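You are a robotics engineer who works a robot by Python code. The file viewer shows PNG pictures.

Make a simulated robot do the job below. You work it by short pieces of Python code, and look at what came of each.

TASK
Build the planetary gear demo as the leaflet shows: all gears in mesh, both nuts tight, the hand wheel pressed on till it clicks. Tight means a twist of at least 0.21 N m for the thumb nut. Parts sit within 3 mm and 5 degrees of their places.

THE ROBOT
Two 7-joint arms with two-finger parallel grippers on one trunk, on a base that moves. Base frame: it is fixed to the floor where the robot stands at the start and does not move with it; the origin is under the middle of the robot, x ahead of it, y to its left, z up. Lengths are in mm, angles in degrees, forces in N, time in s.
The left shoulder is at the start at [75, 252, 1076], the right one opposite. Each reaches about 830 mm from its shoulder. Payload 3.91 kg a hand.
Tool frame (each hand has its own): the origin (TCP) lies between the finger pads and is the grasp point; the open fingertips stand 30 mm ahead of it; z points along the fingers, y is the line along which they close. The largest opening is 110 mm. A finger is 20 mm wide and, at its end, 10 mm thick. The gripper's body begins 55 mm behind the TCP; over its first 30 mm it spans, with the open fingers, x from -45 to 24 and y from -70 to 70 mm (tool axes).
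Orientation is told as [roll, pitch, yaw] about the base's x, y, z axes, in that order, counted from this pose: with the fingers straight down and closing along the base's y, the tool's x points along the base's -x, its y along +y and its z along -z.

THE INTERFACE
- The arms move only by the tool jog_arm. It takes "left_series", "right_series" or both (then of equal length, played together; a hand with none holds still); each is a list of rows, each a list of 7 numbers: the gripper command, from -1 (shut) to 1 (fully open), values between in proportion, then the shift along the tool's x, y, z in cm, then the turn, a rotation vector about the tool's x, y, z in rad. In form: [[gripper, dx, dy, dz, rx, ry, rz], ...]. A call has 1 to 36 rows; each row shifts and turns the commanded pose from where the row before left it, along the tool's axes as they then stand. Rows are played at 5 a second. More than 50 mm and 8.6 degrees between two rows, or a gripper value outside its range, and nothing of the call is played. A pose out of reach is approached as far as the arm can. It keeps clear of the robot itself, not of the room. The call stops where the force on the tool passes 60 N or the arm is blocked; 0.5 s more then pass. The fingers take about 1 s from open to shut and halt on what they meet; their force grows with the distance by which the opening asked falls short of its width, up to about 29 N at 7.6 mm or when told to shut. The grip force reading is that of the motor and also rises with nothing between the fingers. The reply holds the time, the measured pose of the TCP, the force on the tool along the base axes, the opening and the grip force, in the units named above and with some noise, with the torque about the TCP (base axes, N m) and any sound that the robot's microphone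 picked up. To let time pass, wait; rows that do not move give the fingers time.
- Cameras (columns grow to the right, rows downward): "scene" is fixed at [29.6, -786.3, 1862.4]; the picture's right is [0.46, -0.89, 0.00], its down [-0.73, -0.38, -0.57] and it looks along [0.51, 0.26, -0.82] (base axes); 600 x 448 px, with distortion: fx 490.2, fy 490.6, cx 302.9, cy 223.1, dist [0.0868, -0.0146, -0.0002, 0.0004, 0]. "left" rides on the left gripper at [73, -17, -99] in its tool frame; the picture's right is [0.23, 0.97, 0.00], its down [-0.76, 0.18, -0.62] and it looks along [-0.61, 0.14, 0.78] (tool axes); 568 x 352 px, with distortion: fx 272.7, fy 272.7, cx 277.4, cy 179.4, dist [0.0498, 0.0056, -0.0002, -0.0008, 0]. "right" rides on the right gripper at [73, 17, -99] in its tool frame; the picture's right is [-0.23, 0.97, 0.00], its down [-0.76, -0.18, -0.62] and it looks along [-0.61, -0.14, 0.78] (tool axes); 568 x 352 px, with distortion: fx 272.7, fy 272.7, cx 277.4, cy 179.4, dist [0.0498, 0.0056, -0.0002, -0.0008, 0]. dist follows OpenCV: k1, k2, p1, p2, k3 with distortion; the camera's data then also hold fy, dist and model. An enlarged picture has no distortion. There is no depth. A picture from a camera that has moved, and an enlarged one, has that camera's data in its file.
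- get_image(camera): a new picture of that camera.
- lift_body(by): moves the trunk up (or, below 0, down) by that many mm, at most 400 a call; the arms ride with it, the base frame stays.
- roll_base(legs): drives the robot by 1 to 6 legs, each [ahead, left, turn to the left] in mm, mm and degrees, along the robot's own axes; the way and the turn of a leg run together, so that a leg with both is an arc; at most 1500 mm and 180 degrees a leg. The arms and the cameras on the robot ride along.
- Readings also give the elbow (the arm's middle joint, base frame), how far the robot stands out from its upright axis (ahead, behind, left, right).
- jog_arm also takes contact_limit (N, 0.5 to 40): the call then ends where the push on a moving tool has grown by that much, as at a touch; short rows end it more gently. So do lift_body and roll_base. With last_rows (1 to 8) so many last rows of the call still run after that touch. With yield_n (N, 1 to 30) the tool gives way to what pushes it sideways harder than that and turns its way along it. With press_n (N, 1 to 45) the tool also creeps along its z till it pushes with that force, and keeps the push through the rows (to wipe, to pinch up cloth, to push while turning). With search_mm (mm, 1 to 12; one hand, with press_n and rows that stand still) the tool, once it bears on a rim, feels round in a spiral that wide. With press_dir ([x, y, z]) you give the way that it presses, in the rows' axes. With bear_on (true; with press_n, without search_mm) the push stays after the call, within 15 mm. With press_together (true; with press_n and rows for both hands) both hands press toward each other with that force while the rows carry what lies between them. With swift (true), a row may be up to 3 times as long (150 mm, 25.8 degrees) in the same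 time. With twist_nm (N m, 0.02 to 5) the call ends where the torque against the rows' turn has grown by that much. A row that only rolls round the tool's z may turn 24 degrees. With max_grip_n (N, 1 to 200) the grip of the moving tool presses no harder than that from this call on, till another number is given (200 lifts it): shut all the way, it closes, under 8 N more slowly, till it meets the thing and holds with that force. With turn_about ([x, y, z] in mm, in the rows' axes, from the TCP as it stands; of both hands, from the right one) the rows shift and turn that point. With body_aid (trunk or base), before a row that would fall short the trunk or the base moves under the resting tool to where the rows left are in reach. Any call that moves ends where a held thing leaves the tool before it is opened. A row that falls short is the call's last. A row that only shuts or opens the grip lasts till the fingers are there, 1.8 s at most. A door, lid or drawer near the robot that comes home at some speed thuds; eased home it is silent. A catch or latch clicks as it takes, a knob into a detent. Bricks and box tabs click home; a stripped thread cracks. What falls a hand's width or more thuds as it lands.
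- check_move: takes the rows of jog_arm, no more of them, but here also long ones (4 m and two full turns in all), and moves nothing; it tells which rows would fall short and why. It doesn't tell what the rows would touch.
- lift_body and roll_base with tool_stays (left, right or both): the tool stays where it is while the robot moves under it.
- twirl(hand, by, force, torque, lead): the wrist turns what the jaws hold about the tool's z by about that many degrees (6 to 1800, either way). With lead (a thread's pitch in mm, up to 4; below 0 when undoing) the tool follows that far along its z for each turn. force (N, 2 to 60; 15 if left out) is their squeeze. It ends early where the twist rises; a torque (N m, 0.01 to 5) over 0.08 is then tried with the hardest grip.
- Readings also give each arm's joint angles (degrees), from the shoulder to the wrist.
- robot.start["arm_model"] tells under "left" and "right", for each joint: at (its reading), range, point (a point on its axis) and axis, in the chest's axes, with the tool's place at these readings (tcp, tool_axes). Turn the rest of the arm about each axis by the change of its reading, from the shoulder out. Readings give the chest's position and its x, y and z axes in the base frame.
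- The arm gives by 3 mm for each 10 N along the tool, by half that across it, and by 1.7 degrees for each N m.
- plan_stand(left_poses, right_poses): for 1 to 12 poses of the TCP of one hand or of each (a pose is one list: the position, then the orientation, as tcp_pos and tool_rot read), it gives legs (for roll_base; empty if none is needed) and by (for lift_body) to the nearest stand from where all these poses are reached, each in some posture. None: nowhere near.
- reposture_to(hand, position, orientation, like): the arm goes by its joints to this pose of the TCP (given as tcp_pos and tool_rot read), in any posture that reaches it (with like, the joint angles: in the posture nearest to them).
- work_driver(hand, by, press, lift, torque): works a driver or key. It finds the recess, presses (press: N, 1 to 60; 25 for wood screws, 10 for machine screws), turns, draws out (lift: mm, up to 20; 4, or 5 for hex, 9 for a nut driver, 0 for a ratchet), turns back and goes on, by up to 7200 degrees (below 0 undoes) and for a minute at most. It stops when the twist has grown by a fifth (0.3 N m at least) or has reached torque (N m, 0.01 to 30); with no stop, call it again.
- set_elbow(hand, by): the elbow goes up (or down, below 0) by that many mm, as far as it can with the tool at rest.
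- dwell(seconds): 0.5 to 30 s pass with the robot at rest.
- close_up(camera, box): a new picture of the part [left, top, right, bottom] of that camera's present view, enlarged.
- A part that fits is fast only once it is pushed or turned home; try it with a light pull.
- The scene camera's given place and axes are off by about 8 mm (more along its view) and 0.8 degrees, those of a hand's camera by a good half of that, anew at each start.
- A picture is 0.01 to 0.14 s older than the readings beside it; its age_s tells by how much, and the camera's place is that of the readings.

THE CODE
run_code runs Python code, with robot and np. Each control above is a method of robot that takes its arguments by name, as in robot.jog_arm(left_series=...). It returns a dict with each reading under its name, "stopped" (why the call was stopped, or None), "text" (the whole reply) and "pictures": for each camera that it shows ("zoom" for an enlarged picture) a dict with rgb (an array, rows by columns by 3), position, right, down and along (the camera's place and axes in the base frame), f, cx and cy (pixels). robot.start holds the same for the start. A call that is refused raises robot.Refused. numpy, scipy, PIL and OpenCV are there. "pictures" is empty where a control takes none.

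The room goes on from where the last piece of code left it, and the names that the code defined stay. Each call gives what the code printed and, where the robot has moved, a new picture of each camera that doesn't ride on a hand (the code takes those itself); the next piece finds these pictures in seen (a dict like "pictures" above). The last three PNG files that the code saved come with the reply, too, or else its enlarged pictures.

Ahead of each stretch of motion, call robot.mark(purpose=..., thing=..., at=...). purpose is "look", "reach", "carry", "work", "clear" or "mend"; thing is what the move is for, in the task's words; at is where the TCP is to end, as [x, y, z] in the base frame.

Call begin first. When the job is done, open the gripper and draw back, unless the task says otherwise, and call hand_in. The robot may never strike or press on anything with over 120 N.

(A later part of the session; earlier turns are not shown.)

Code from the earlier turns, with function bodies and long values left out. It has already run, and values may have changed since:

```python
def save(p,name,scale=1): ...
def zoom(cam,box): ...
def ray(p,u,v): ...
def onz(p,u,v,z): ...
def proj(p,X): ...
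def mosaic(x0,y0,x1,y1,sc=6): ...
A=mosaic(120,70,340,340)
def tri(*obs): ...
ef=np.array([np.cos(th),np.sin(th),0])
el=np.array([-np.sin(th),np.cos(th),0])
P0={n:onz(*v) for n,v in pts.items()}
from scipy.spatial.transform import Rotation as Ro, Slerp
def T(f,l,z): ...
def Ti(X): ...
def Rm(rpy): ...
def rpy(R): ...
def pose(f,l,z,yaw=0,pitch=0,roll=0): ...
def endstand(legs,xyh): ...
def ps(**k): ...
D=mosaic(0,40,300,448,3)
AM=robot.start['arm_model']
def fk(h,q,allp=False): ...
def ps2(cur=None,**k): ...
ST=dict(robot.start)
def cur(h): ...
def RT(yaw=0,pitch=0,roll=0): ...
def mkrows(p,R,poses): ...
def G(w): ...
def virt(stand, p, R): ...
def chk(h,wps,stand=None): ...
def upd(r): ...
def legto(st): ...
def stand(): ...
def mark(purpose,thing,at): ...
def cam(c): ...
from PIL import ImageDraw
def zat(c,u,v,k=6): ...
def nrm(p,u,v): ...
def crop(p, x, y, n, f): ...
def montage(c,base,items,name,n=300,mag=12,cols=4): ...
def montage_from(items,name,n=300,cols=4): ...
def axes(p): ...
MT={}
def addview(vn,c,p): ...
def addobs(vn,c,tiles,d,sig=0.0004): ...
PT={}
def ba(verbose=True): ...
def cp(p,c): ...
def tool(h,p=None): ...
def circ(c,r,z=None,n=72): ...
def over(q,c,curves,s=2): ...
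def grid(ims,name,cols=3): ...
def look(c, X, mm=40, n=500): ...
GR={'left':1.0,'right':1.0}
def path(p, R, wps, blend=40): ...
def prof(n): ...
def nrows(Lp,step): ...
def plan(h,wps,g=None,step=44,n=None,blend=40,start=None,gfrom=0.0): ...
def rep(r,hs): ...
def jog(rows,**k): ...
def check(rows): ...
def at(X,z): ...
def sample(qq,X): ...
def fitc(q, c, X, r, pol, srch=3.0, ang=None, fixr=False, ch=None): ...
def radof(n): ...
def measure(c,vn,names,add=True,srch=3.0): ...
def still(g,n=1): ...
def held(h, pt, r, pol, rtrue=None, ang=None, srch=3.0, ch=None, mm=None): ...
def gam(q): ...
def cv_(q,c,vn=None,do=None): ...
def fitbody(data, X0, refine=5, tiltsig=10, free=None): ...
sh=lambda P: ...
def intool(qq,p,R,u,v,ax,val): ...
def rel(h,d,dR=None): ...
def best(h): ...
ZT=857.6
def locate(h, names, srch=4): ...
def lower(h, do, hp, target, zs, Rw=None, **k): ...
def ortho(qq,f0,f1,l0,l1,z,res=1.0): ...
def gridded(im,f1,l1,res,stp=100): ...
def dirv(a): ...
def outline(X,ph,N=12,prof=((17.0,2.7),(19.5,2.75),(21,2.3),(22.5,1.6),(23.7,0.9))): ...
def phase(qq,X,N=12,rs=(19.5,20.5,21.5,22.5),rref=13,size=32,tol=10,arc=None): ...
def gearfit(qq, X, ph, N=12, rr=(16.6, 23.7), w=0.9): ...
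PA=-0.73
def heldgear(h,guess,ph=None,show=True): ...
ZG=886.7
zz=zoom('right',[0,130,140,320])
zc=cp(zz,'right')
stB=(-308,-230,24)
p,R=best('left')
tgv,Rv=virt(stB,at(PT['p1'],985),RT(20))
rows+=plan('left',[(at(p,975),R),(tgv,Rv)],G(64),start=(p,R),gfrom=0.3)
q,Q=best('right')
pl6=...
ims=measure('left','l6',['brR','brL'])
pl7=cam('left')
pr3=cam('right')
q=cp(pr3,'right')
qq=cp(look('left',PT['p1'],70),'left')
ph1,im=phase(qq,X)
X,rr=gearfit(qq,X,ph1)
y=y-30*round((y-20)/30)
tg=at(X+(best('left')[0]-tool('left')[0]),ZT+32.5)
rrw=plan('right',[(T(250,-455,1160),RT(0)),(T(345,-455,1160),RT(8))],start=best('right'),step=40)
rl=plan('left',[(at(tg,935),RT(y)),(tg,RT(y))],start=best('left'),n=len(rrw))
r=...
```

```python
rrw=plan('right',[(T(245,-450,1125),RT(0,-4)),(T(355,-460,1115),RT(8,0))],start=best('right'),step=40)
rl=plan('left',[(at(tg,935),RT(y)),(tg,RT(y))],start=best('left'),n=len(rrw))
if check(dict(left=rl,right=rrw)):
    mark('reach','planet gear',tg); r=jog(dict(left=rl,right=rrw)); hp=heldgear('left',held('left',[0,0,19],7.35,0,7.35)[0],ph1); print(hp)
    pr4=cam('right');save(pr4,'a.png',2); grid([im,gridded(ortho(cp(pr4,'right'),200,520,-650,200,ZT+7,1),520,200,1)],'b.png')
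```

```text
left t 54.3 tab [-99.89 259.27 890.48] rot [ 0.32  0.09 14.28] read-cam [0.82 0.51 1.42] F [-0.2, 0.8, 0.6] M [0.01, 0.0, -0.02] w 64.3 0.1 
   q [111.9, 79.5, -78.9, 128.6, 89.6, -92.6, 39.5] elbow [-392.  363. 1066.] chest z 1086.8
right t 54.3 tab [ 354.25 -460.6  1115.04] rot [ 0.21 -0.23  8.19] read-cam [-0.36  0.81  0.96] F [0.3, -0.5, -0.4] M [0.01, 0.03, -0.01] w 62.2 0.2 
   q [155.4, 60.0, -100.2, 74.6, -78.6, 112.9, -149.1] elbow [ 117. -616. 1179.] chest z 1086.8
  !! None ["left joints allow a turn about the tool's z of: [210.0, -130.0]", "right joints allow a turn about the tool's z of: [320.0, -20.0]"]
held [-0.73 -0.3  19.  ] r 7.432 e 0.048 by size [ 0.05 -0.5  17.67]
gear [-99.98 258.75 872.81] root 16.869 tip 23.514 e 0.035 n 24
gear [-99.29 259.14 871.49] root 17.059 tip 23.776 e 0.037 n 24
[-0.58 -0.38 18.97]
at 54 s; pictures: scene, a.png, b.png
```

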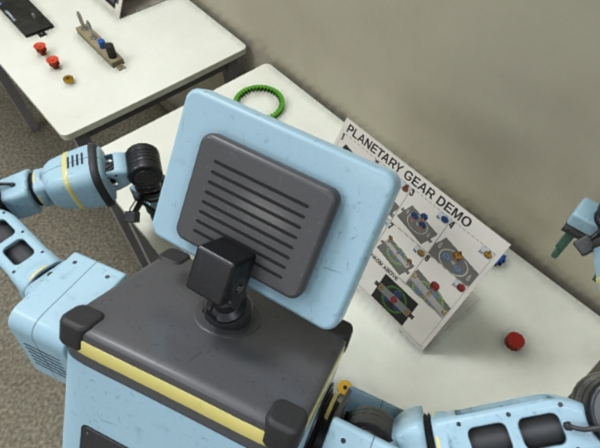

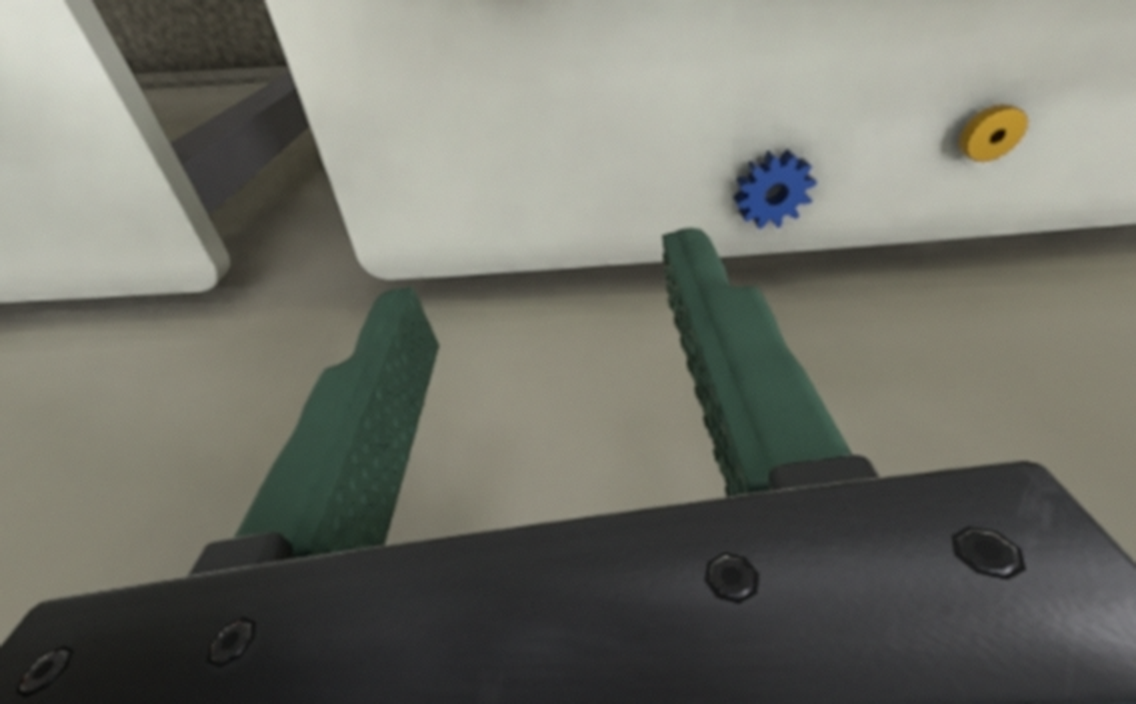

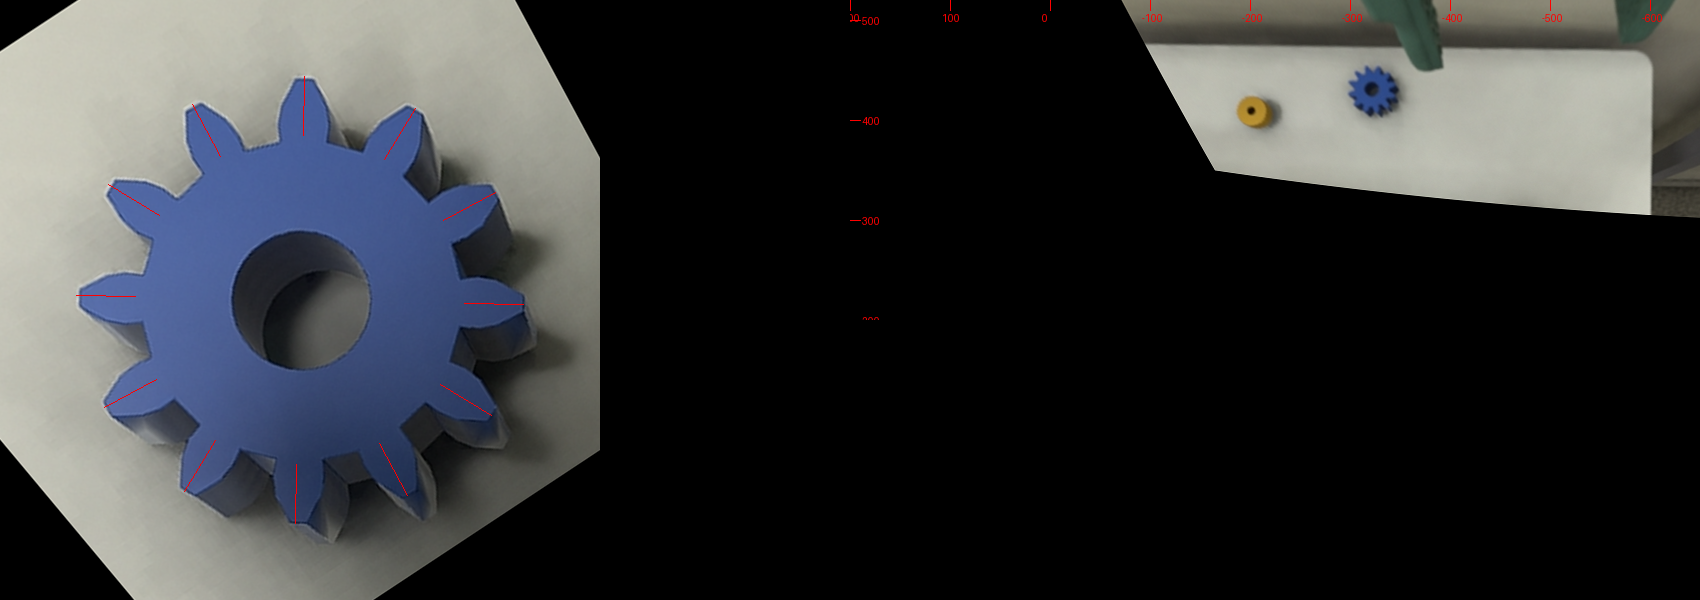

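```python
dR=best('right')[0]-tool('right')[0]
X=T(428,-324,871.4); X,rr,e=fitc(look('right',X,30),'right',X,7.35,0,5); qq=cp(look('right',X,70),'right'); ph3,im3=phase(qq,X); X,rr=gearfit(qq,X,ph3); PT['p3']=at(X+dR,871.4)
X=T(407,-206,869.6); qn=look('right',X,50,600); X,rr,e=fitc(qn,'right',X,4.2,1,5); PT['nut2']=at(X+dR,869.6); print(Ti(PT['p3']),Ti(PT['nut2']),rr,e)
imn=over(qn,'right',[circ(X,rr),circ(X,15),circ(X,15,X[2]-12)],1)
q=cp(pr4,'right'); print('skirt',[Ti(onz(q,u/2,v/2,0)) for u,v in [(137,72),(283,66)]],'top',[Ti(onz(q,u/2,v/2,z)) for u,v in [(146,90)] for z in (60,80,100)],'edge',Ti(onz(q,400,126,ZT)))
r=jog(dict(left=[[G(54),-0.05,-0.05,0,0,0,0]]+still(-1)),max_grip_n=9)
p,R=best('left'); tg=at(PT['pinF'],932)
rows=plan('left',[(at(p,970),RT(y)),(at(tg,970),RT(PA)),(tg,RT(PA))],start=(p,R),blend=40)
if 44<r['left_width']<48 and check(dict(left=rows)):
    mark('carry','planet gear',tg); r=jog(dict(left=rows)); print(Ti(tg)); save(cam('left'),'a.png',2)
    hp=heldgear('left',[0,0.15,19]); print(hp)
    do,ims=locate('left',['studL','studR','pinC']); grid(ims,'b.png',4)
grid([im3,imn],'c.png')
```

```text
phase 12.63 strength 0.25
gear [ 428.79 -323.39  871.4 ] root 17.088 tip 23.715 e 0.022 n 24
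[ 428.48 -323.09  871.4 ] [ 407.83 -203.76  869.6 ] 4.138543850575719 0.038202526709962825
skirt [array([  468.1 , -1269.11,     0.  ]), array([ 474.21, -990.94,    0.  ])] top [array([  488.06, -1229.88,    60.  ]), array([  484.42, -1216.27,    80.  ]), array([  480.78, -1202.66,   100.  ])] edge [ 479.08 -294.72  857.6 ]
left t 55.9 tab [-97.88 260.39 889.52] rot [ 0.17  0.02 14.25] read-cam [-1.96  0.33  1.48] F [-0.3, -0.2, 0.3] M [0.0, 0.01, -0.04] w 45.9 8.0 
   q [111.8, 79.4, -78.8, 128.6, 89.6, -92.6, 39.6] elbow [-391.  364. 1067.] chest z 1086.8
  !! None ["left joints allow a turn about the tool's z of: [210.0, -130.0]"]
left t 58.8 tab [ 53.66  -2.75 932.19] rot [-0.08 -0.09 -0.79] read-cam [-1.14  0.22  0.11] F [-0.1, 0.5, 0.2] M [0.0, -0.01, -0.02] w 45.9 7.1 
   q [121.1, 25.0, -81.5, 113.9, 93.1, -97.6, 64.7] elbow [-101.  260. 1080.] chest z 1086.8
  !! None ["left joints allow a turn about the tool's z of: [230.0, -110.0]"]
[ 53.9   -1.24 932.  ]
gear [ 53.89  -2.59 913.19] root 17.076 tip 23.800 e 0.031 n 24
gear [ 53.81  -2.61 913.33] root 17.056 tip 23.775 e 0.030 n 24
[-0.12  0.17 18.86]
   studL [-0.28  0.31  0.  ] r 3.00 e 0.018
   studR [345.27  81.24   0.  ] r 357.85 e 0.034
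   pinC [-0.31  0.13  0.  ] r 2.80 e 0.021
  offset [ 29.69 -13.02 -76.12] prior [-0.57  0.11  0.05] res [np.float64(56.74), np.float64(73.21), np.float64(20.25)]
at 59 s; pictures: scene, a.png, b.png, c.png
```

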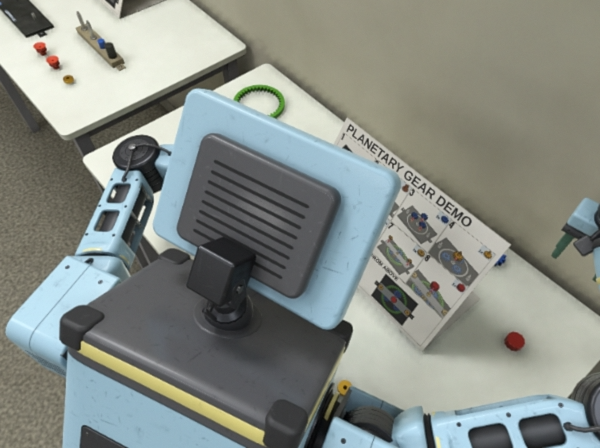

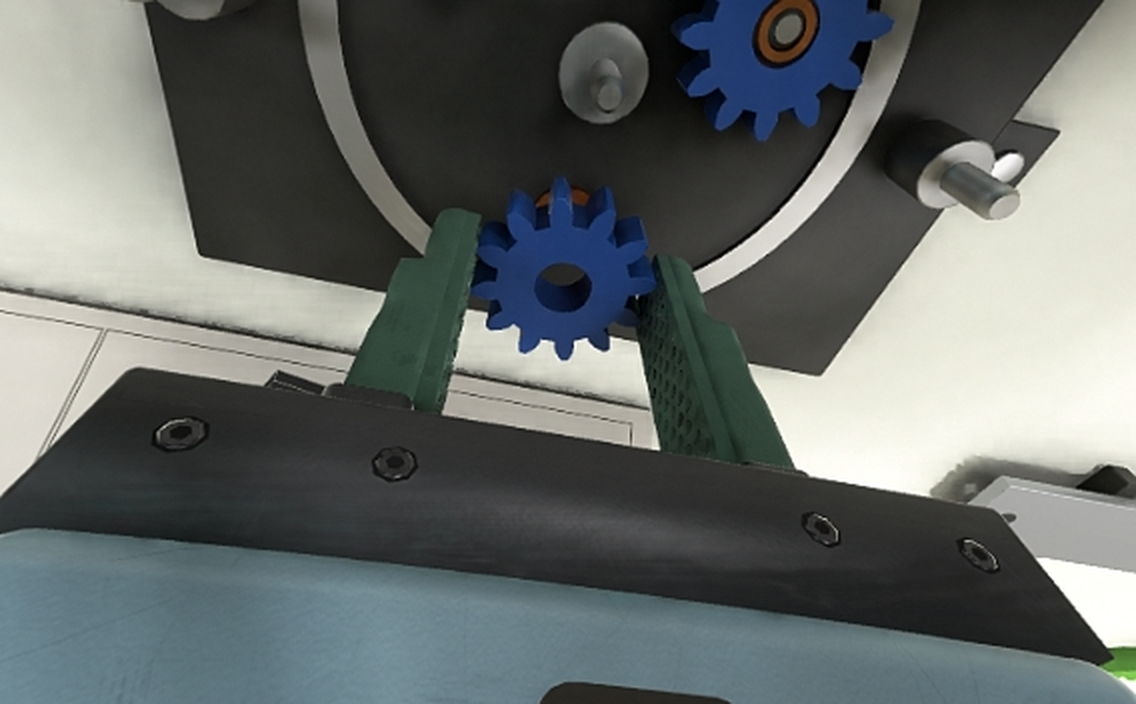

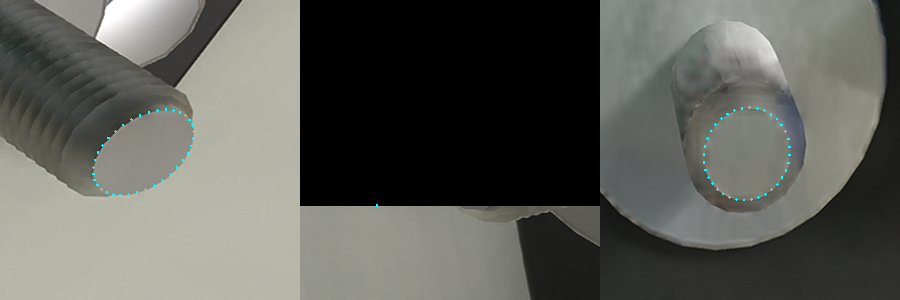

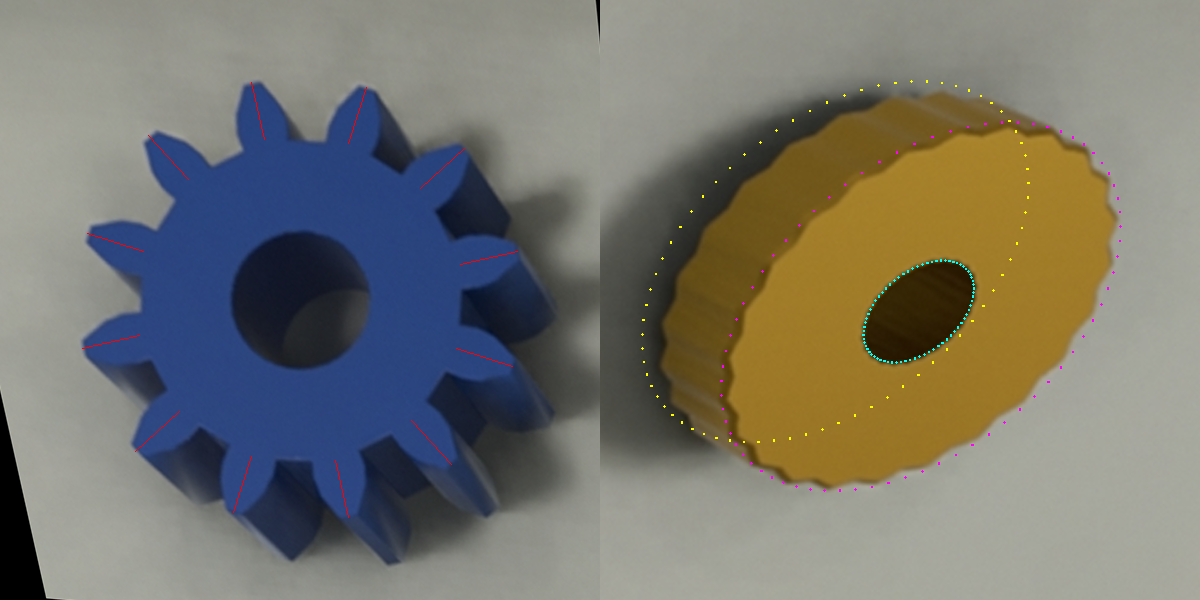

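```python
def locate(h,names,srch=4):
    Aa=np.zeros((3,3));bb=np.zeros(3);ims=[];rs=[];b=cp(cam(h),h)
    for n in names:
        u,v=proj(b,PT[n])[0]
        if not(8<u<560 and 6<v<300): continue
        r,pol=radof(n); q=look(h,PT[n],r*2+14,300)
        try: X,rr,e=fitc(q,h,PT[n],r,0,srch)
        except Exception: continue
        good=e<0.06 and abs(rr-r)<0.2; ims.append(over(q,h,[circ(X,rr,n=36)],1))
        o=b['position']; d=(X-o)/np.linalg.norm(X-o); Mx=np.eye(3)-np.outer(d,d); print('  ',n,Ti(PT[n])-Ti(X),'r %.2f e %.3f'%(rr,e),good)
        if good: Aa+=Mx/0.1**2;bb+=Mx@(PT[n]-X)/0.1**2;rs.append((Mx,PT[n]-X))
    pri=(cur(h)[0]-tool(h)[0])/2; do=np.linalg.solve(Aa+np.eye(3)/0.7**2,bb+pri/0.7**2)
    print('  offset',do,'prior',pri,'res',np.array([np.linalg.norm(Mx@(d-do)) for Mx,d in rs])); return do,ims
ALLP=['studL','studR','pinC','pinL','pinR','pinF']
do,ims=locate('left',['studL','pinC','pinL'])
if np.linalg.norm(do)<2.5:
    r=lower('left',do,hp,PT['pinF'],[ZG+21,ZG+16,ZG+11,ZG+5,ZG],contact_limit=5)
    print(heldgear('left',hp))
    b=at(PT['pinF'],ZG);grid([over(look('left',b-[0,0,6],70,500),'left',[],1)],'a.png')
```

```text
studL [-0.28  0.31  0.  ] r 3.00 e 0.019 True
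   pinC [-0.31  0.13  0.  ] r 2.80 e 0.020 True
   pinL [-0.35  0.17  0.  ] r 2.80 e 0.000 True
  offset [-0.3   0.22  0.23] prior [-0.57  0.11  0.05] res [0.02 0.01 0.01]
offset of part [-0.45 -1.28 25.81]
left t 60.2 tab [ 53.38  -1.31 904.28] rot [-0.09 -0.16 -0.87] read-cam [1.07 0.08 1.42] F [1.1, -0.2, -0.2] M [0.01, -0.01, 0.01] w 45.9 7.8 
   q [118.4, 25.5, -83.4, 114.6, 89.7, -95.8, 64.5] elbow [-103.  263. 1065.] chest z 1086.8
  !! None ["left joints allow a turn about the tool's z of: [230.0, -100.0]"]
gear [ 53.59  -1.16 885.42] root 17.083 tip 23.771 e 0.025 n 24
gear [ 53.55  -1.18 885.49] root 17.075 tip 23.757 e 0.026 n 24
[-0.11  0.16 18.78]
at 60 s; pictures: scene, a.png
```

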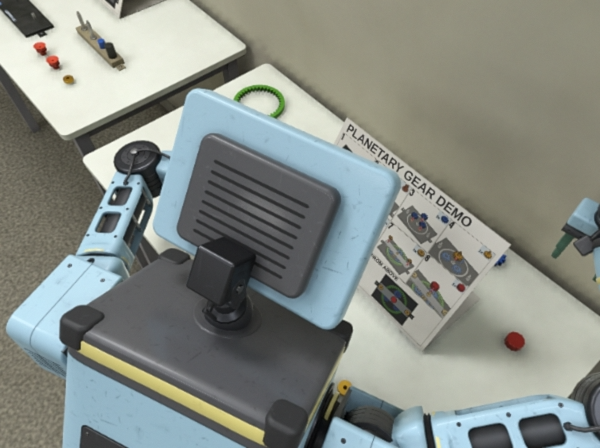

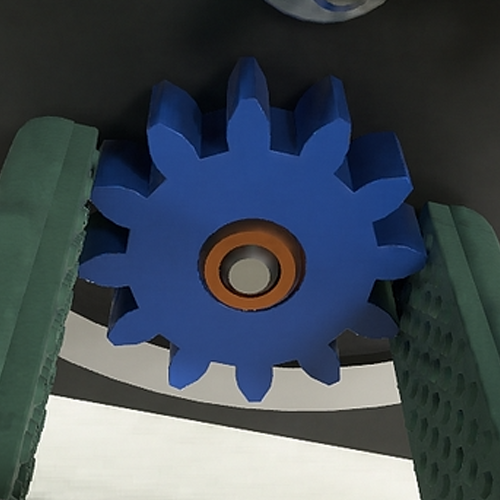

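```python
# clearance model: leaflet and wall against the arm
LF=np.array([T(137,57,ZT),T(127,-363,ZT),T(289,-366,1105),T(299,56,1105)])
uu,vv=np.meshgrid(np.linspace(0,1,60),np.linspace(0,1,45)); LP=((1-vv)[...,None]*(LF[0]+uu[...,None]*(LF[1]-LF[0]))+vv[...,None]*(LF[3]+uu[...,None]*(LF[2]-LF[3]))).reshape(-1,3)
def segd(a,b):
    t=np.clip((LP-a)@(b-a)/((b-a)@(b-a)),0,1); return np.linalg.norm(LP-a-t[:,None]*(b-a),axis=1).min()
def shoulder(h): return np.array(ST['chest position'])+np.array(ST['chest axes']).T@np.array(AM[h]['point'][1])
def clear(h,p,R,sw):
    S=shoulder(h);W=p-190*R[:,2];d=np.linalg.norm(W-S);u=(W-S)/d;a=(334**2-309**2+d*d)/(2*d);rr=np.sqrt(max(334**2-a*a,0))
    s=np.cross(u,[0,0,1]);s/=np.linalg.norm(s);up=np.cross(s,u);s=s if h=='right' else -s
    E=S+u*a+rr*(np.cos(np.radians(sw))*s+np.sin(np.radians(sw))*up);v=(E-W)/309
    tp=lambda x,y,z:p+R@np.array([x,y,z],float); cy=MT[h][0][1]
    caps=dict(bulk=(W+v*95,W+v*170,68),arm=(W,E,50),body=(tp(0,-40,-80),tp(0,40,-80),36),box=(tp(-25,0,-75),tp(-25,0,-110),32),cam=(tp(78,cy,-105),tp(30,cy,-140),28))
    return {k:round(segd(a,b)-r) for k,(a,b,r) in caps.items()},'wall',round(min(495-max(Ti(a)[0],Ti(b)[0])-r for a,b,r in caps.values())),'elbow',Ti(E).round(),'d',round(d)
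def swivel(h):
    p,R=best(h);S=shoulder(h);W=p-190*R[:,2];u=(W-S)/np.linalg.norm(W-S);s=np.cross(u,[0,0,1]);s/=np.linalg.norm(s);up=np.cross(s,u);s=s if h=='right' else -s
    e=np.array(ST[h+'_elbow'])-S; return np.degrees(np.arctan2(e@up,e@s))
y3=ph3+15-120; R3=RT(y3,22); tip=at(PT['p3'],ZT+5.6)-dirv(y3)[0]*1.0; g3=tip-30*R3[:,2]
print(swivel('right'),Ti(g3-190*R3[:,2]))
for sw in (-20,0,20,40): print(sw,clear('right',g3,R3,sw))
hv=g3-55*R3[:,2]
rrw=plan('right',[(T(408,-440,1060),RT(-50,8)),(g3-110*R3[:,2],R3),(hv,R3)],G(62),start=best('right'),step=40)
PT['sun']=T(-20,198,907)
p,R=best('left'); GR['left']=G(55); tg=at(PT['sun'],962)
rl=still(G(55),2)+plan('left',[(at(p,972),R),(at(tg,972)-20*el,RT(0)),(tg,RT(0))],G(40),start=(p,R),gfrom=0.45,n=len(rrw)-2)
print(len(rl))
def poses_of(p,R,rows):
    out=[]
    for w in rows: p=p+R@np.array(w[1:4])*10;R=R@Ro.from_rotvec(w[4:]).as_matrix();out.append((p,R))
    return out
for q,Q in poses_of(*best('right'),rrw)[::2]: print(Ti(q).round(),clear('right',q,Q,0)[:3])
print(check(dict(left=rl,right=rrw)))
```

```text
-7.878184088198201 [ 425.11 -404.43 1067.18]
-20 ({'bulk': 46, 'arm': 64, 'body': 122, 'box': 151, 'cam': 143}, 'wall', -8, 'elbow', array([ 161., -558., 1020.]), 'd', 567)
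0 ({'bulk': 43, 'arm': 61, 'body': 122, 'box': 151, 'cam': 143}, 'wall', -8, 'elbow', array([ 163., -567., 1072.]), 'd', 567)
20 ({'bulk': 36, 'arm': 54, 'body': 122, 'box': 151, 'cam': 143}, 'wall', -8, 'elbow', array([ 163., -558., 1123.]), 'd', 567)
40 ({'bulk': 26, 'arm': 44, 'body': 122, 'box': 151, 'cam': 143}, 'wall', -8, 'elbow', array([ 163., -532., 1169.]), 'd', 567)
19
[ 356. -459. 1114.] ({'bulk': 150, 'arm': 167, 'body': 86, 'box': 122, 'cam': 115}, 'wall', 82)
[ 366. -455. 1103.] ({'bulk': 141, 'arm': 158, 'body': 89, 'box': 125, 'cam': 97}, 'wall', 69)
[ 378. -451. 1091.] ({'bulk': 131, 'arm': 149, 'body': 99, 'box': 130, 'cam': 82}, 'wall', 55)
[ 391. -446. 1078.] ({'bulk': 122, 'arm': 140, 'body': 110, 'box': 136, 'cam': 77}, 'wall', 41)
[ 403. -442. 1065.] ({'bulk': 114, 'arm': 132, 'body': 114, 'box': 141, 'cam': 83}, 'wall', 21)
[ 411. -429. 1049.] ({'bulk': 104, 'arm': 122, 'body': 102, 'box': 139, 'cam': 93}, 'wall', 7)
[ 417. -409. 1029.] ({'bulk': 94, 'arm': 112, 'body': 86, 'box': 133, 'cam': 104}, 'wall', 0)
[ 422. -390. 1009.] ({'bulk': 83, 'arm': 101, 'body': 76, 'box': 127, 'cam': 117}, 'wall', -5)
[ 427. -368.  977.] ({'bulk': 65, 'arm': 83, 'body': 79, 'box': 123, 'cam': 127}, 'wall', -6)
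[ 427. -354.  942.] ({'bulk': 51, 'arm': 69, 'body': 95, 'box': 129, 'cam': 128}, 'wall', -7)
True
at 60 s; pictures: scene
```

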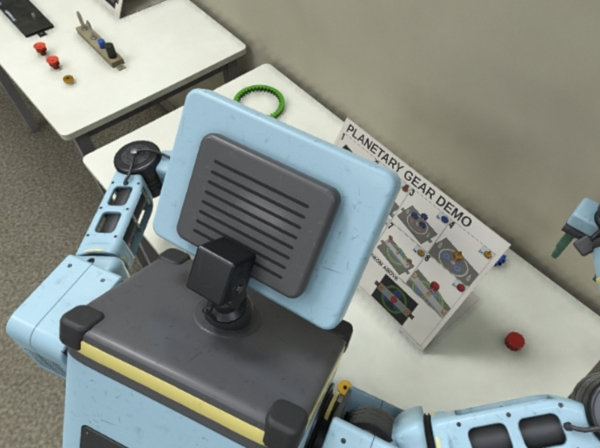

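```python
zw=zoom('right',[60,10,160,72]); im=gam(zw).resize((1136,704)); dr=ImageDraw.Draw(im); q=cp(zw,'right')
for off,z,col in [(0,0,'red'),(20,60,'cyan'),(20,80,'yellow')]:
    uv=proj(q,[T(483.3+0.0155*l+off,l,z) for l in np.arange(-1400,-900,20)])*2
    for u,v in uv: dr.ellipse([u-1,v-1,u+1,v+1],fill=col)
im.save('a.png')
zs=zoom('scene',[500,180,600,280]); p,R=best('right')
box=[[p+R@np.array([x,y,z]) for x in np.linspace(-24,24,10)] for y in (-52,52) for z in (-55,-74,-110)]
grid([over(zs,'scene',[np.array(b) for b in box],2)],'b.png')
```

```text
at 60 s; pictures: a.png, b.png
```

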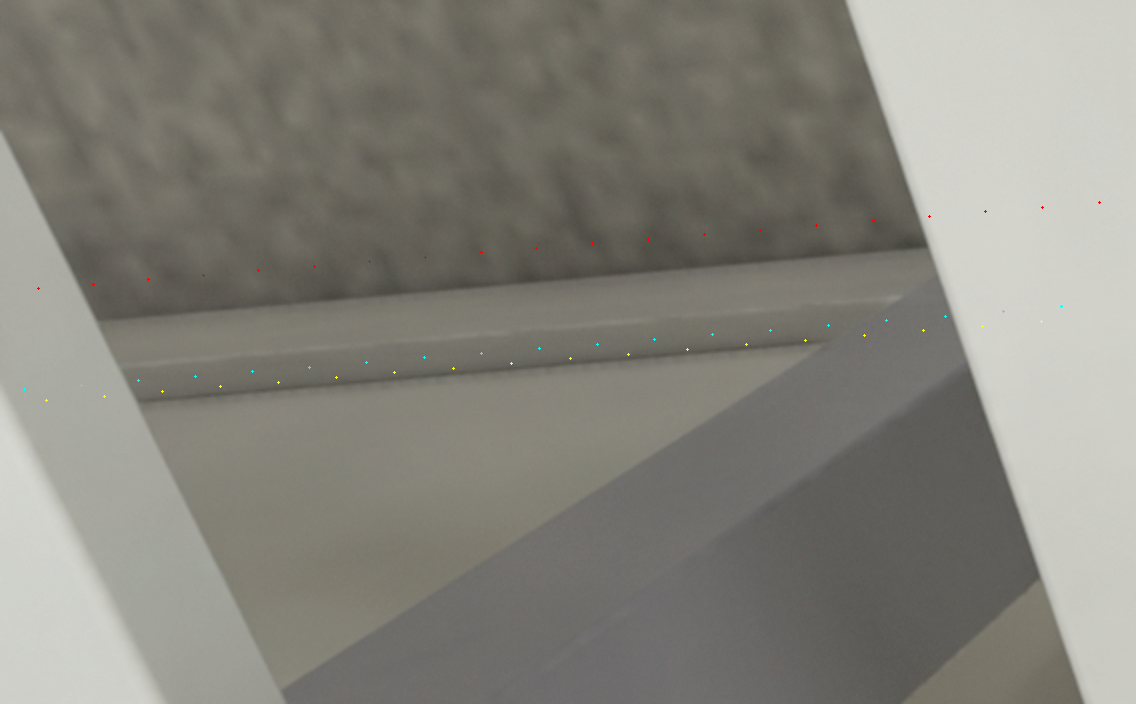

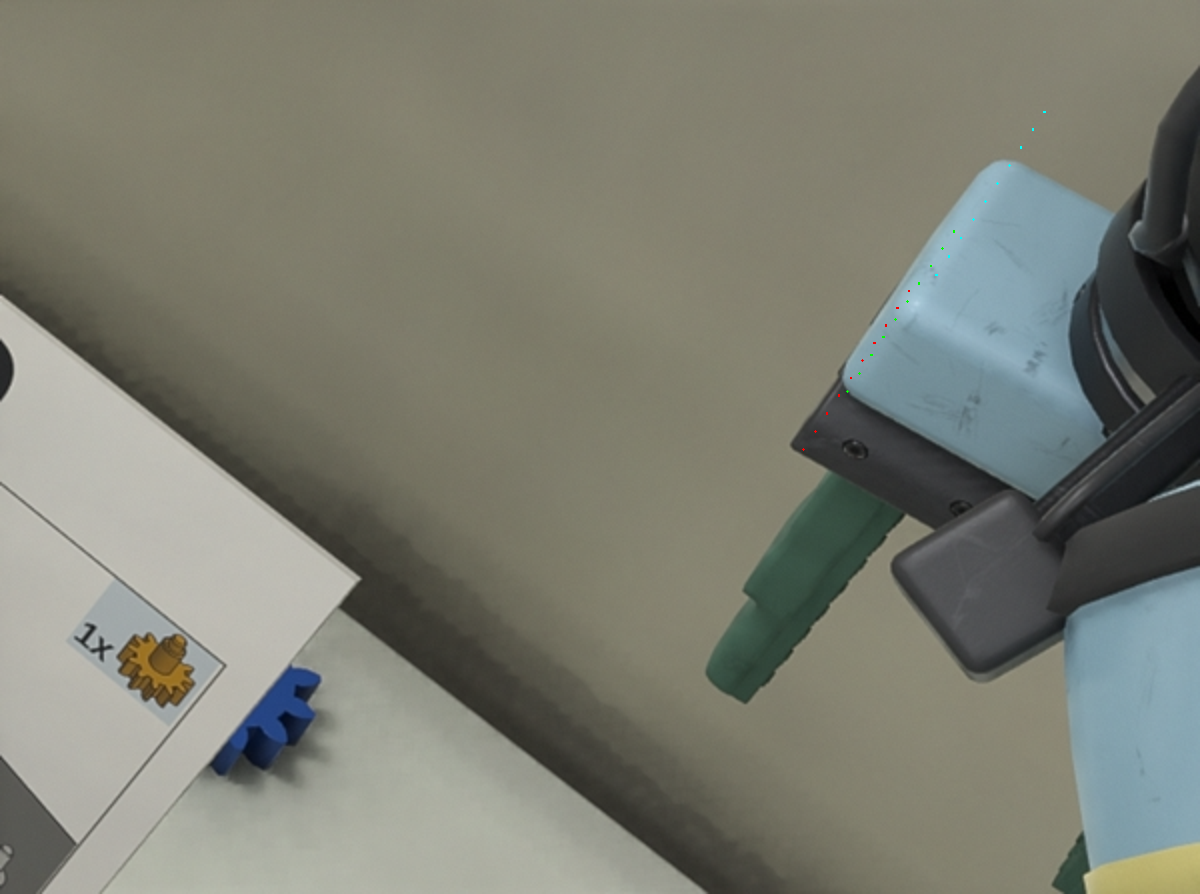

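```python
rrw=plan('right',[(T(402,-440,1060),RT(-50,8)),(g3-110*R3[:,2]-8*ef,R3),(hv-2*ef,R3)],G(62),start=best('right'),n=len(rl))
if check(dict(left=rl,right=rrw)):
    mark('reach','planet gear',hv); r=jog(dict(left=rl,right=rrw)); print(Ti(hv),swivel('right'),clear('right',*best('right'),swivel('right')))
    pl8=cam('left');pr5=cam('right');save(pl8,'a.png',2);save(pr5,'b.png',2)
    X=PT['p3']; X,rr,e=fitc(look('right',X,30),'right',X,7.35,0,4); qq=cp(look('right',X,70),'right'); ph,im3=phase(qq,X); X,rr=gearfit(qq,X,ph3)
    qs=look('left',at(PT['sun'],885),80,700); grid([im3,over(qs,'left',[circ(PT['sun'],4),circ(PT['sun'],23.77,871.4)],1)],'c.png')
```

```text
left t 64.4 tab [-21.17 198.4  961.7 ] rot [ 0.06  0.17 -0.09] read-cam [ 0.14 -0.49  2.1 ] F [0.5, -0.3, 0.0] M [0.01, 0.01, 0.01] w 39.7 0.0 
   q [119.6, 59.4, -74.5, 120.6, 96.7, -102.7, 38.2] elbow [-273.  360. 1082.] chest z 1090.9
right t 64.4 tab [ 426.01 -354.36  940.69] rot [ -0.47  21.95 -92.8 ] read-cam [-0.24 -0.64  0.71] F [0.1, -0.4, 0.3] M [0.01, 0.0, -0.03] w 62.2 0.1 
   q [131.6, 55.0, -101.1, 67.3, -65.7, 77.0, -53.9] elbow [ 156. -579. 1110.] chest z 1090.9
  !! None ["left joints allow a turn about the tool's z of: [210.0, -130.0]", "right joints allow a turn about the tool's z of: [230.0, -120.0]"]
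[ 427.2  -353.9   942.01] 3.6280436620744223 ({'bulk': 51, 'arm': 69, 'body': 95, 'box': 129, 'cam': 128}, 'wall', -6, 'elbow', array([ 156., -579., 1110.]), 'd', 566)
phase 12.73 strength 0.23
gear [ 427.42 -323.53  871.4 ] root 17.109 tip 23.806 e 0.020 n 24
at 64 s; pictures: scene, a.png, b.png, c.png
```

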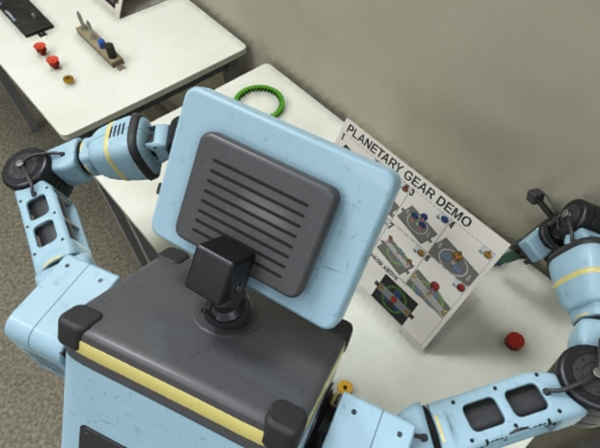

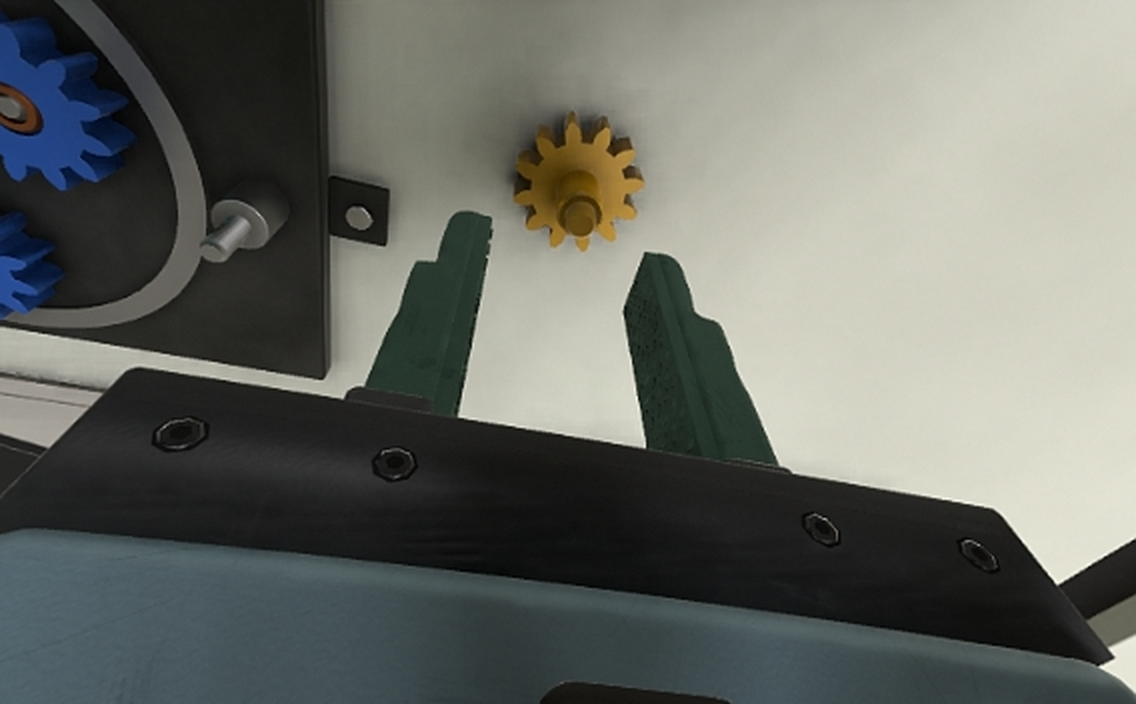

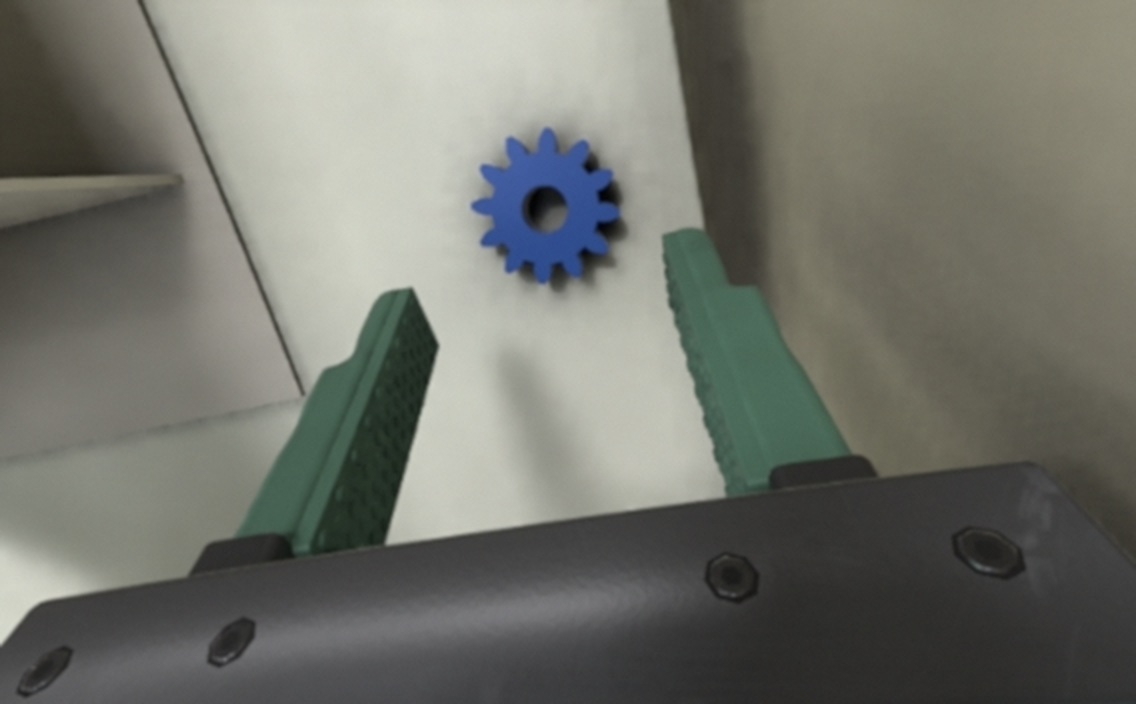

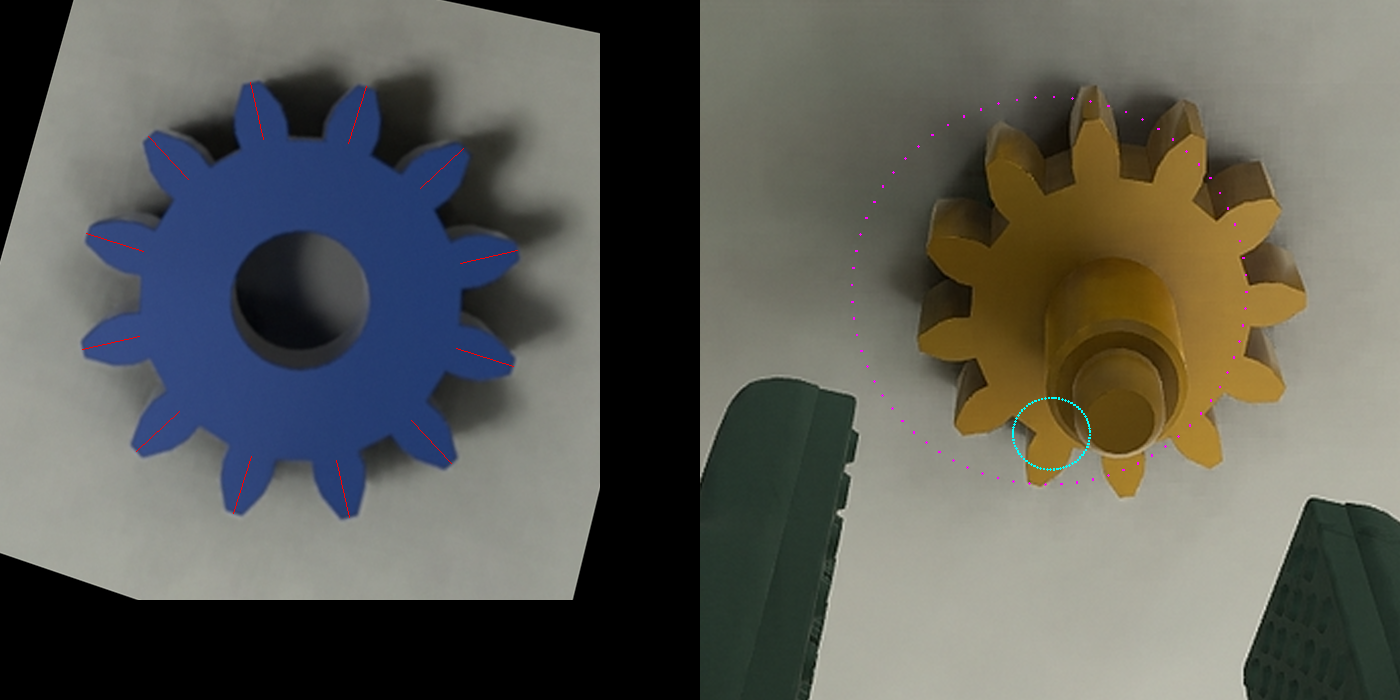

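```python
X3=X.copy()
qq=cp(qs,'left'); Xs=onz(qq,412,320,871.4); phs,im=phase(qq,Xs,rref=15.5); Xs,rr=gearfit(qq,Xs,phs,w=1.3); phs,im=phase(qq,Xs,rref=15.5); Xs,rr=gearfit(qq,Xs,phs)
imo=over(qs,'left',[circ(Xs,8),circ(Xs,8,893.5),circ(Xs,3.6,903.5),circ(Xs,23.77,857.4)],1)
qa=crop(A,*nrm(A,525,890),500,490.2*20); imo2=over(qa,'scene',[circ(Xs,8),circ(Xs,8,893.5),circ(Xs,3.6,903.5),circ(Xs,23.77)],1)
y3=12.7+15-120; R3=RT(y3,22); tip=at(X3,ZT+5.9)-dirv(y3)[0]*1.0; g3=tip-30*R3[:,2]
mark('reach','planet gear',g3)
r=jog(dict(right=plan('right',[(g3-15*R3[:,2],R3),(g3,R3)],G(58),step=18)),contact_limit=8)
p,R=tool('right'); hp=heldgear('right',R3.T@(X3-g3),12.7); print(hp,R3.T@(X3-g3))
grid([im,imo,imo2],'a.png')
```

```text
phase -10.29 strength 0.11
gear [-19.68 205.71 871.4 ] root 16.969 tip 23.621 e 0.028 n 24
phase -10.24 strength 0.11
gear [-19.67 205.72 871.4 ] root 16.969 tip 23.604 e 0.026 n 24
right t 66.9 tab [ 427.3  -333.33  891.71] rot [  0.34  22.04 -91.86] read-cam [-0.48  0.38  0.09] F [0.6, 0.7, -0.6] M [-0.01, -0.01, 0.0] w 58.0 0.2 
   q [126.2, 53.2, -101.1, 67.8, -67.0, 70.9, -54.0] elbow [ 162. -570. 1092.] chest z 1090.9
  !! None ["right joints allow a turn about the tool's z of: [240.0, -120.0]"]
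gear [ 428.38 -322.9   871.81] root 16.996 tip 23.665 e 0.026 n 24
gear [ 428.3  -323.    871.27] root 17.066 tip 23.760 e 0.033 n 24
[ 1.93  0.53 22.86] [ 2.03  0.   22.3 ]
at 67 s; pictures: scene
```

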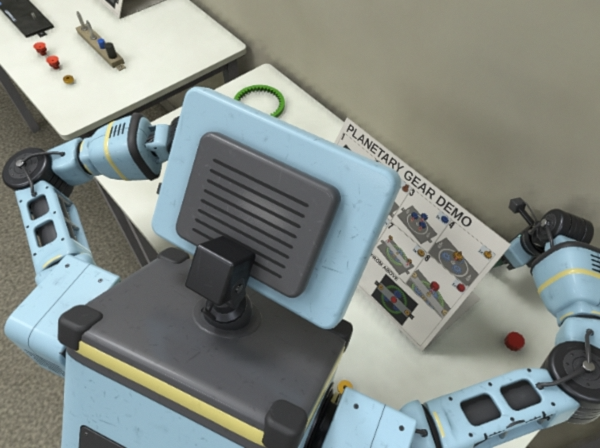

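```python
r=jog(dict(right=[[G(53),0,0.04,0.04,0,0,0]]+still(-1)),max_grip_n=9)
p,R=best('right'); Rp=RT(-90+PA,22); hp3=np.array([1.93,0.1,22.5]); tg=at(PT['pinR'],ZG+27)-Rp@hp3
wp=[(p-70*R[:,2],R),(T(395,-470,1020),R),(T(240,-470,1050),Rp),(T(160,-340,1050),Rp),(at(tg,975),Rp),(tg,Rp)]
rows=plan('right',wp,start=(p,R),blend=60)
mn=[(min(clear('right',q,Q,10)[0].values()),round(segd(q+Q@hp3,q)-38)) for q,Q in poses_of(p,R,rows)]; print(len(rows),mn)
grid([im,imo.resize((600,600)),imo2],'c.png')
if 44<r['right_width']<48 and np.min(mn)>20 and check(dict(right=rows)):
    mark('carry','planet gear',tg); r=jog(dict(right=rows)); print(Ti(tg)); save(cam('right'),'a.png',2)
    hp=heldgear('right',hp3,15+PA); print(hp)
    do,ims=locate('right',ALLP); grid(ims,'b.png',4)
```

```text
right t 68.0 tab [ 427.37 -333.18  891.31] rot [  0.35  22.05 -91.85] read-cam [-0.6   0.36  0.19] F [0.4, -1.1, 0.4] M [-0.01, 0.01, -0.01] w 46.1 7.1 
   q [126.1, 53.2, -101.1, 67.8, -67.0, 70.8, -54.0] elbow [ 162. -570. 1092.] chest z 1090.9
  !! None ["right joints allow a turn about the tool's z of: [240.0, -120.0]"]
23 [(41, 186), (47, 172), (68, 151), (82, 136), (92, 128), (97, 115), (84, 96), (69, 71), (66, 52), (66, 31), (54, 9), (42, 11), (48, 28), (63, 43), (76, 56), (89, 70), (103, 83), (116, 96), (113, 109), (87, 122), (77, 132), (68, 123), (63, 117)]
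at 68 s; pictures: scene, c.png
```

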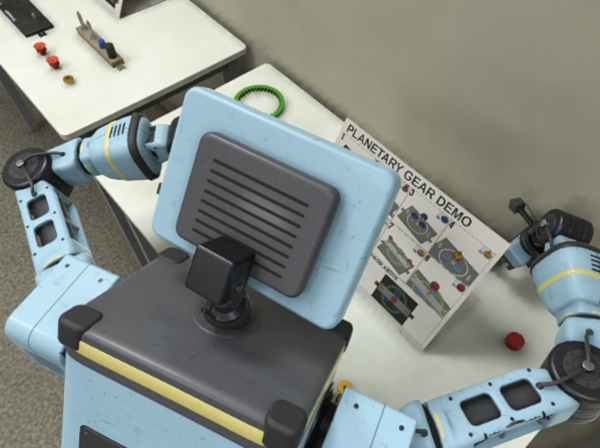

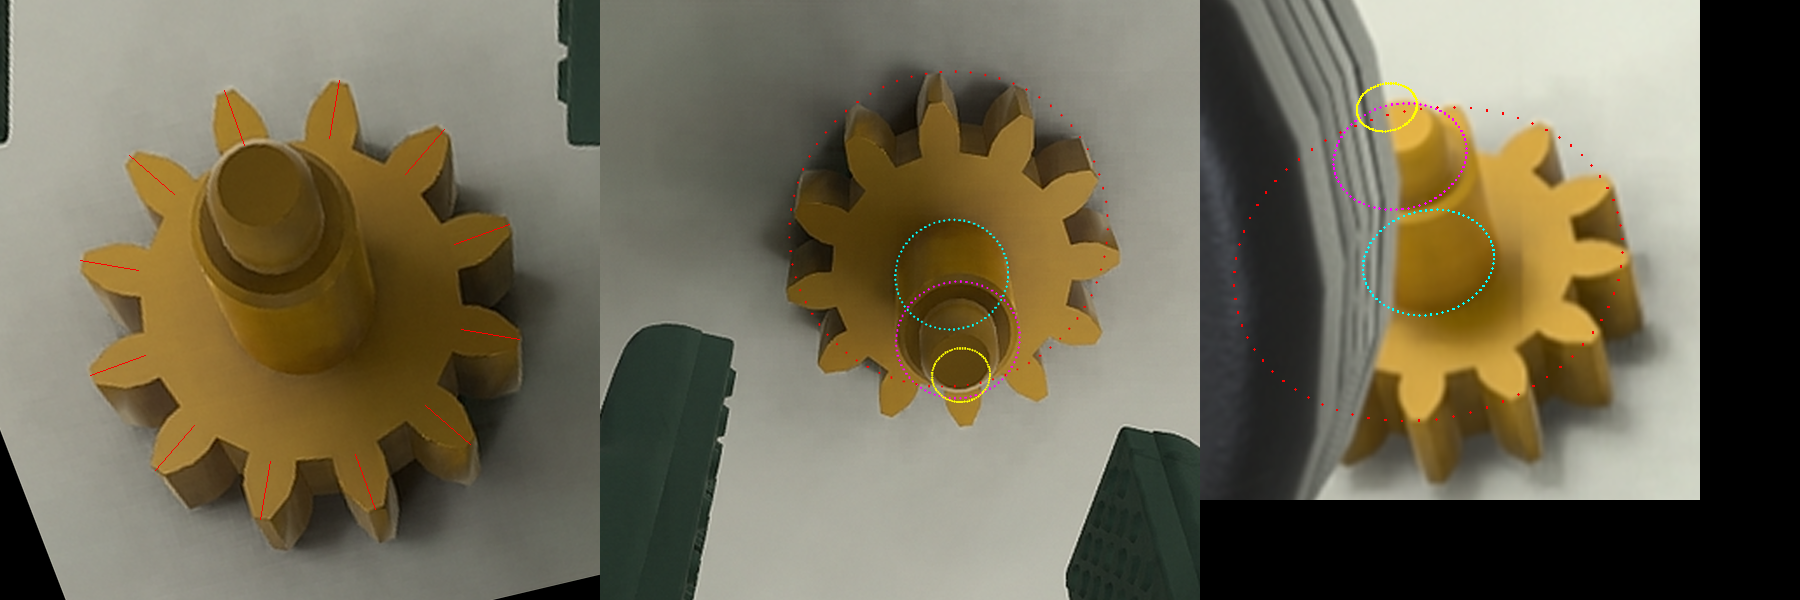

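```python
wp=[(p-70*R[:,2],R),(T(395,-470,1020),R),(T(205,-470,1060),Rp),(T(125,-340,1050),Rp),(at(tg,975),Rp),(tg,Rp)]
rows=plan('right',wp,start=(p,R),blend=60)
mn=[(min(clear('right',q,Q,10)[0].values()),round(segd(q+Q@hp3,q)-38),clear('right',q,Q,10)[-1]) for q,Q in poses_of(p,R,rows)]; print(len(rows),mn)
if np.min(mn)>20 and check(dict(right=rows)):
    mark('carry','planet gear',tg); r=jog(dict(right=rows)); print(Ti(tg)); save(cam('right'),'a.png',2)
    hp=heldgear('right',hp3,15+PA); print(hp)
    do,ims=locate('right',ALLP); grid(ims,'b.png',4)
```

```text
23 [(41, 186, 564), (47, 171, 564), (69, 150, 561), (82, 136, 557), (92, 127, 551), (97, 113, 533), (82, 92, 502), (70, 68, 465), (75, 56, 430), (86, 48, 396), (84, 39, 365), (71, 35, 337), (71, 48, 313), (82, 62, 294), (94, 74, 282), (104, 84, 276), (114, 94, 277), (125, 105, 285), (117, 115, 299), (89, 125, 318), (77, 132, 339), (69, 123, 339), (63, 117, 338)]
right t 73.0 tab [ -9.29 -47.55 933.1 ] rot [ -0.03  21.89 -91.08] read-cam [0.07 0.32 1.  ] F [-0.2, -1.1, -0.3] M [0.01, -0.01, 0.02] w 45.8 8.1 
   q [139.5, 15.5, -98.6, 127.3, -94.9, 61.6, 49.8] elbow [ 172. -360. 1174.] chest z 1086.7
  !! None ["right joints allow a turn about the tool's z of: [120.0, -220.0]"]
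[ -9.78 -47.02 933.84]
gear [ -9.43 -37.27 912.94] root 17.121 tip 23.899 e 0.020 n 24
gear [ -9.33 -37.17 913.54] root 17.041 tip 23.785 e 0.021 n 24
[ 2.34 -0.23 22.03]
   studR [0.2  0.62 0.  ] r 3.00 e 0.022 True
   pinC [0.16 0.77 0.  ] r 2.86 e 0.003 True
   pinR [-0.65  1.44  0.  ] r 3.21 e 0.076 False
   pinF [0.13 0.64 0.  ] r 2.85 e 0.002 True
  offset [0.4  0.58 0.1 ] prior [0.03 0.16 0.5 ] res [0.04 0.07 0.07]
at 73 s; pictures: scene, a.png, b.png
```

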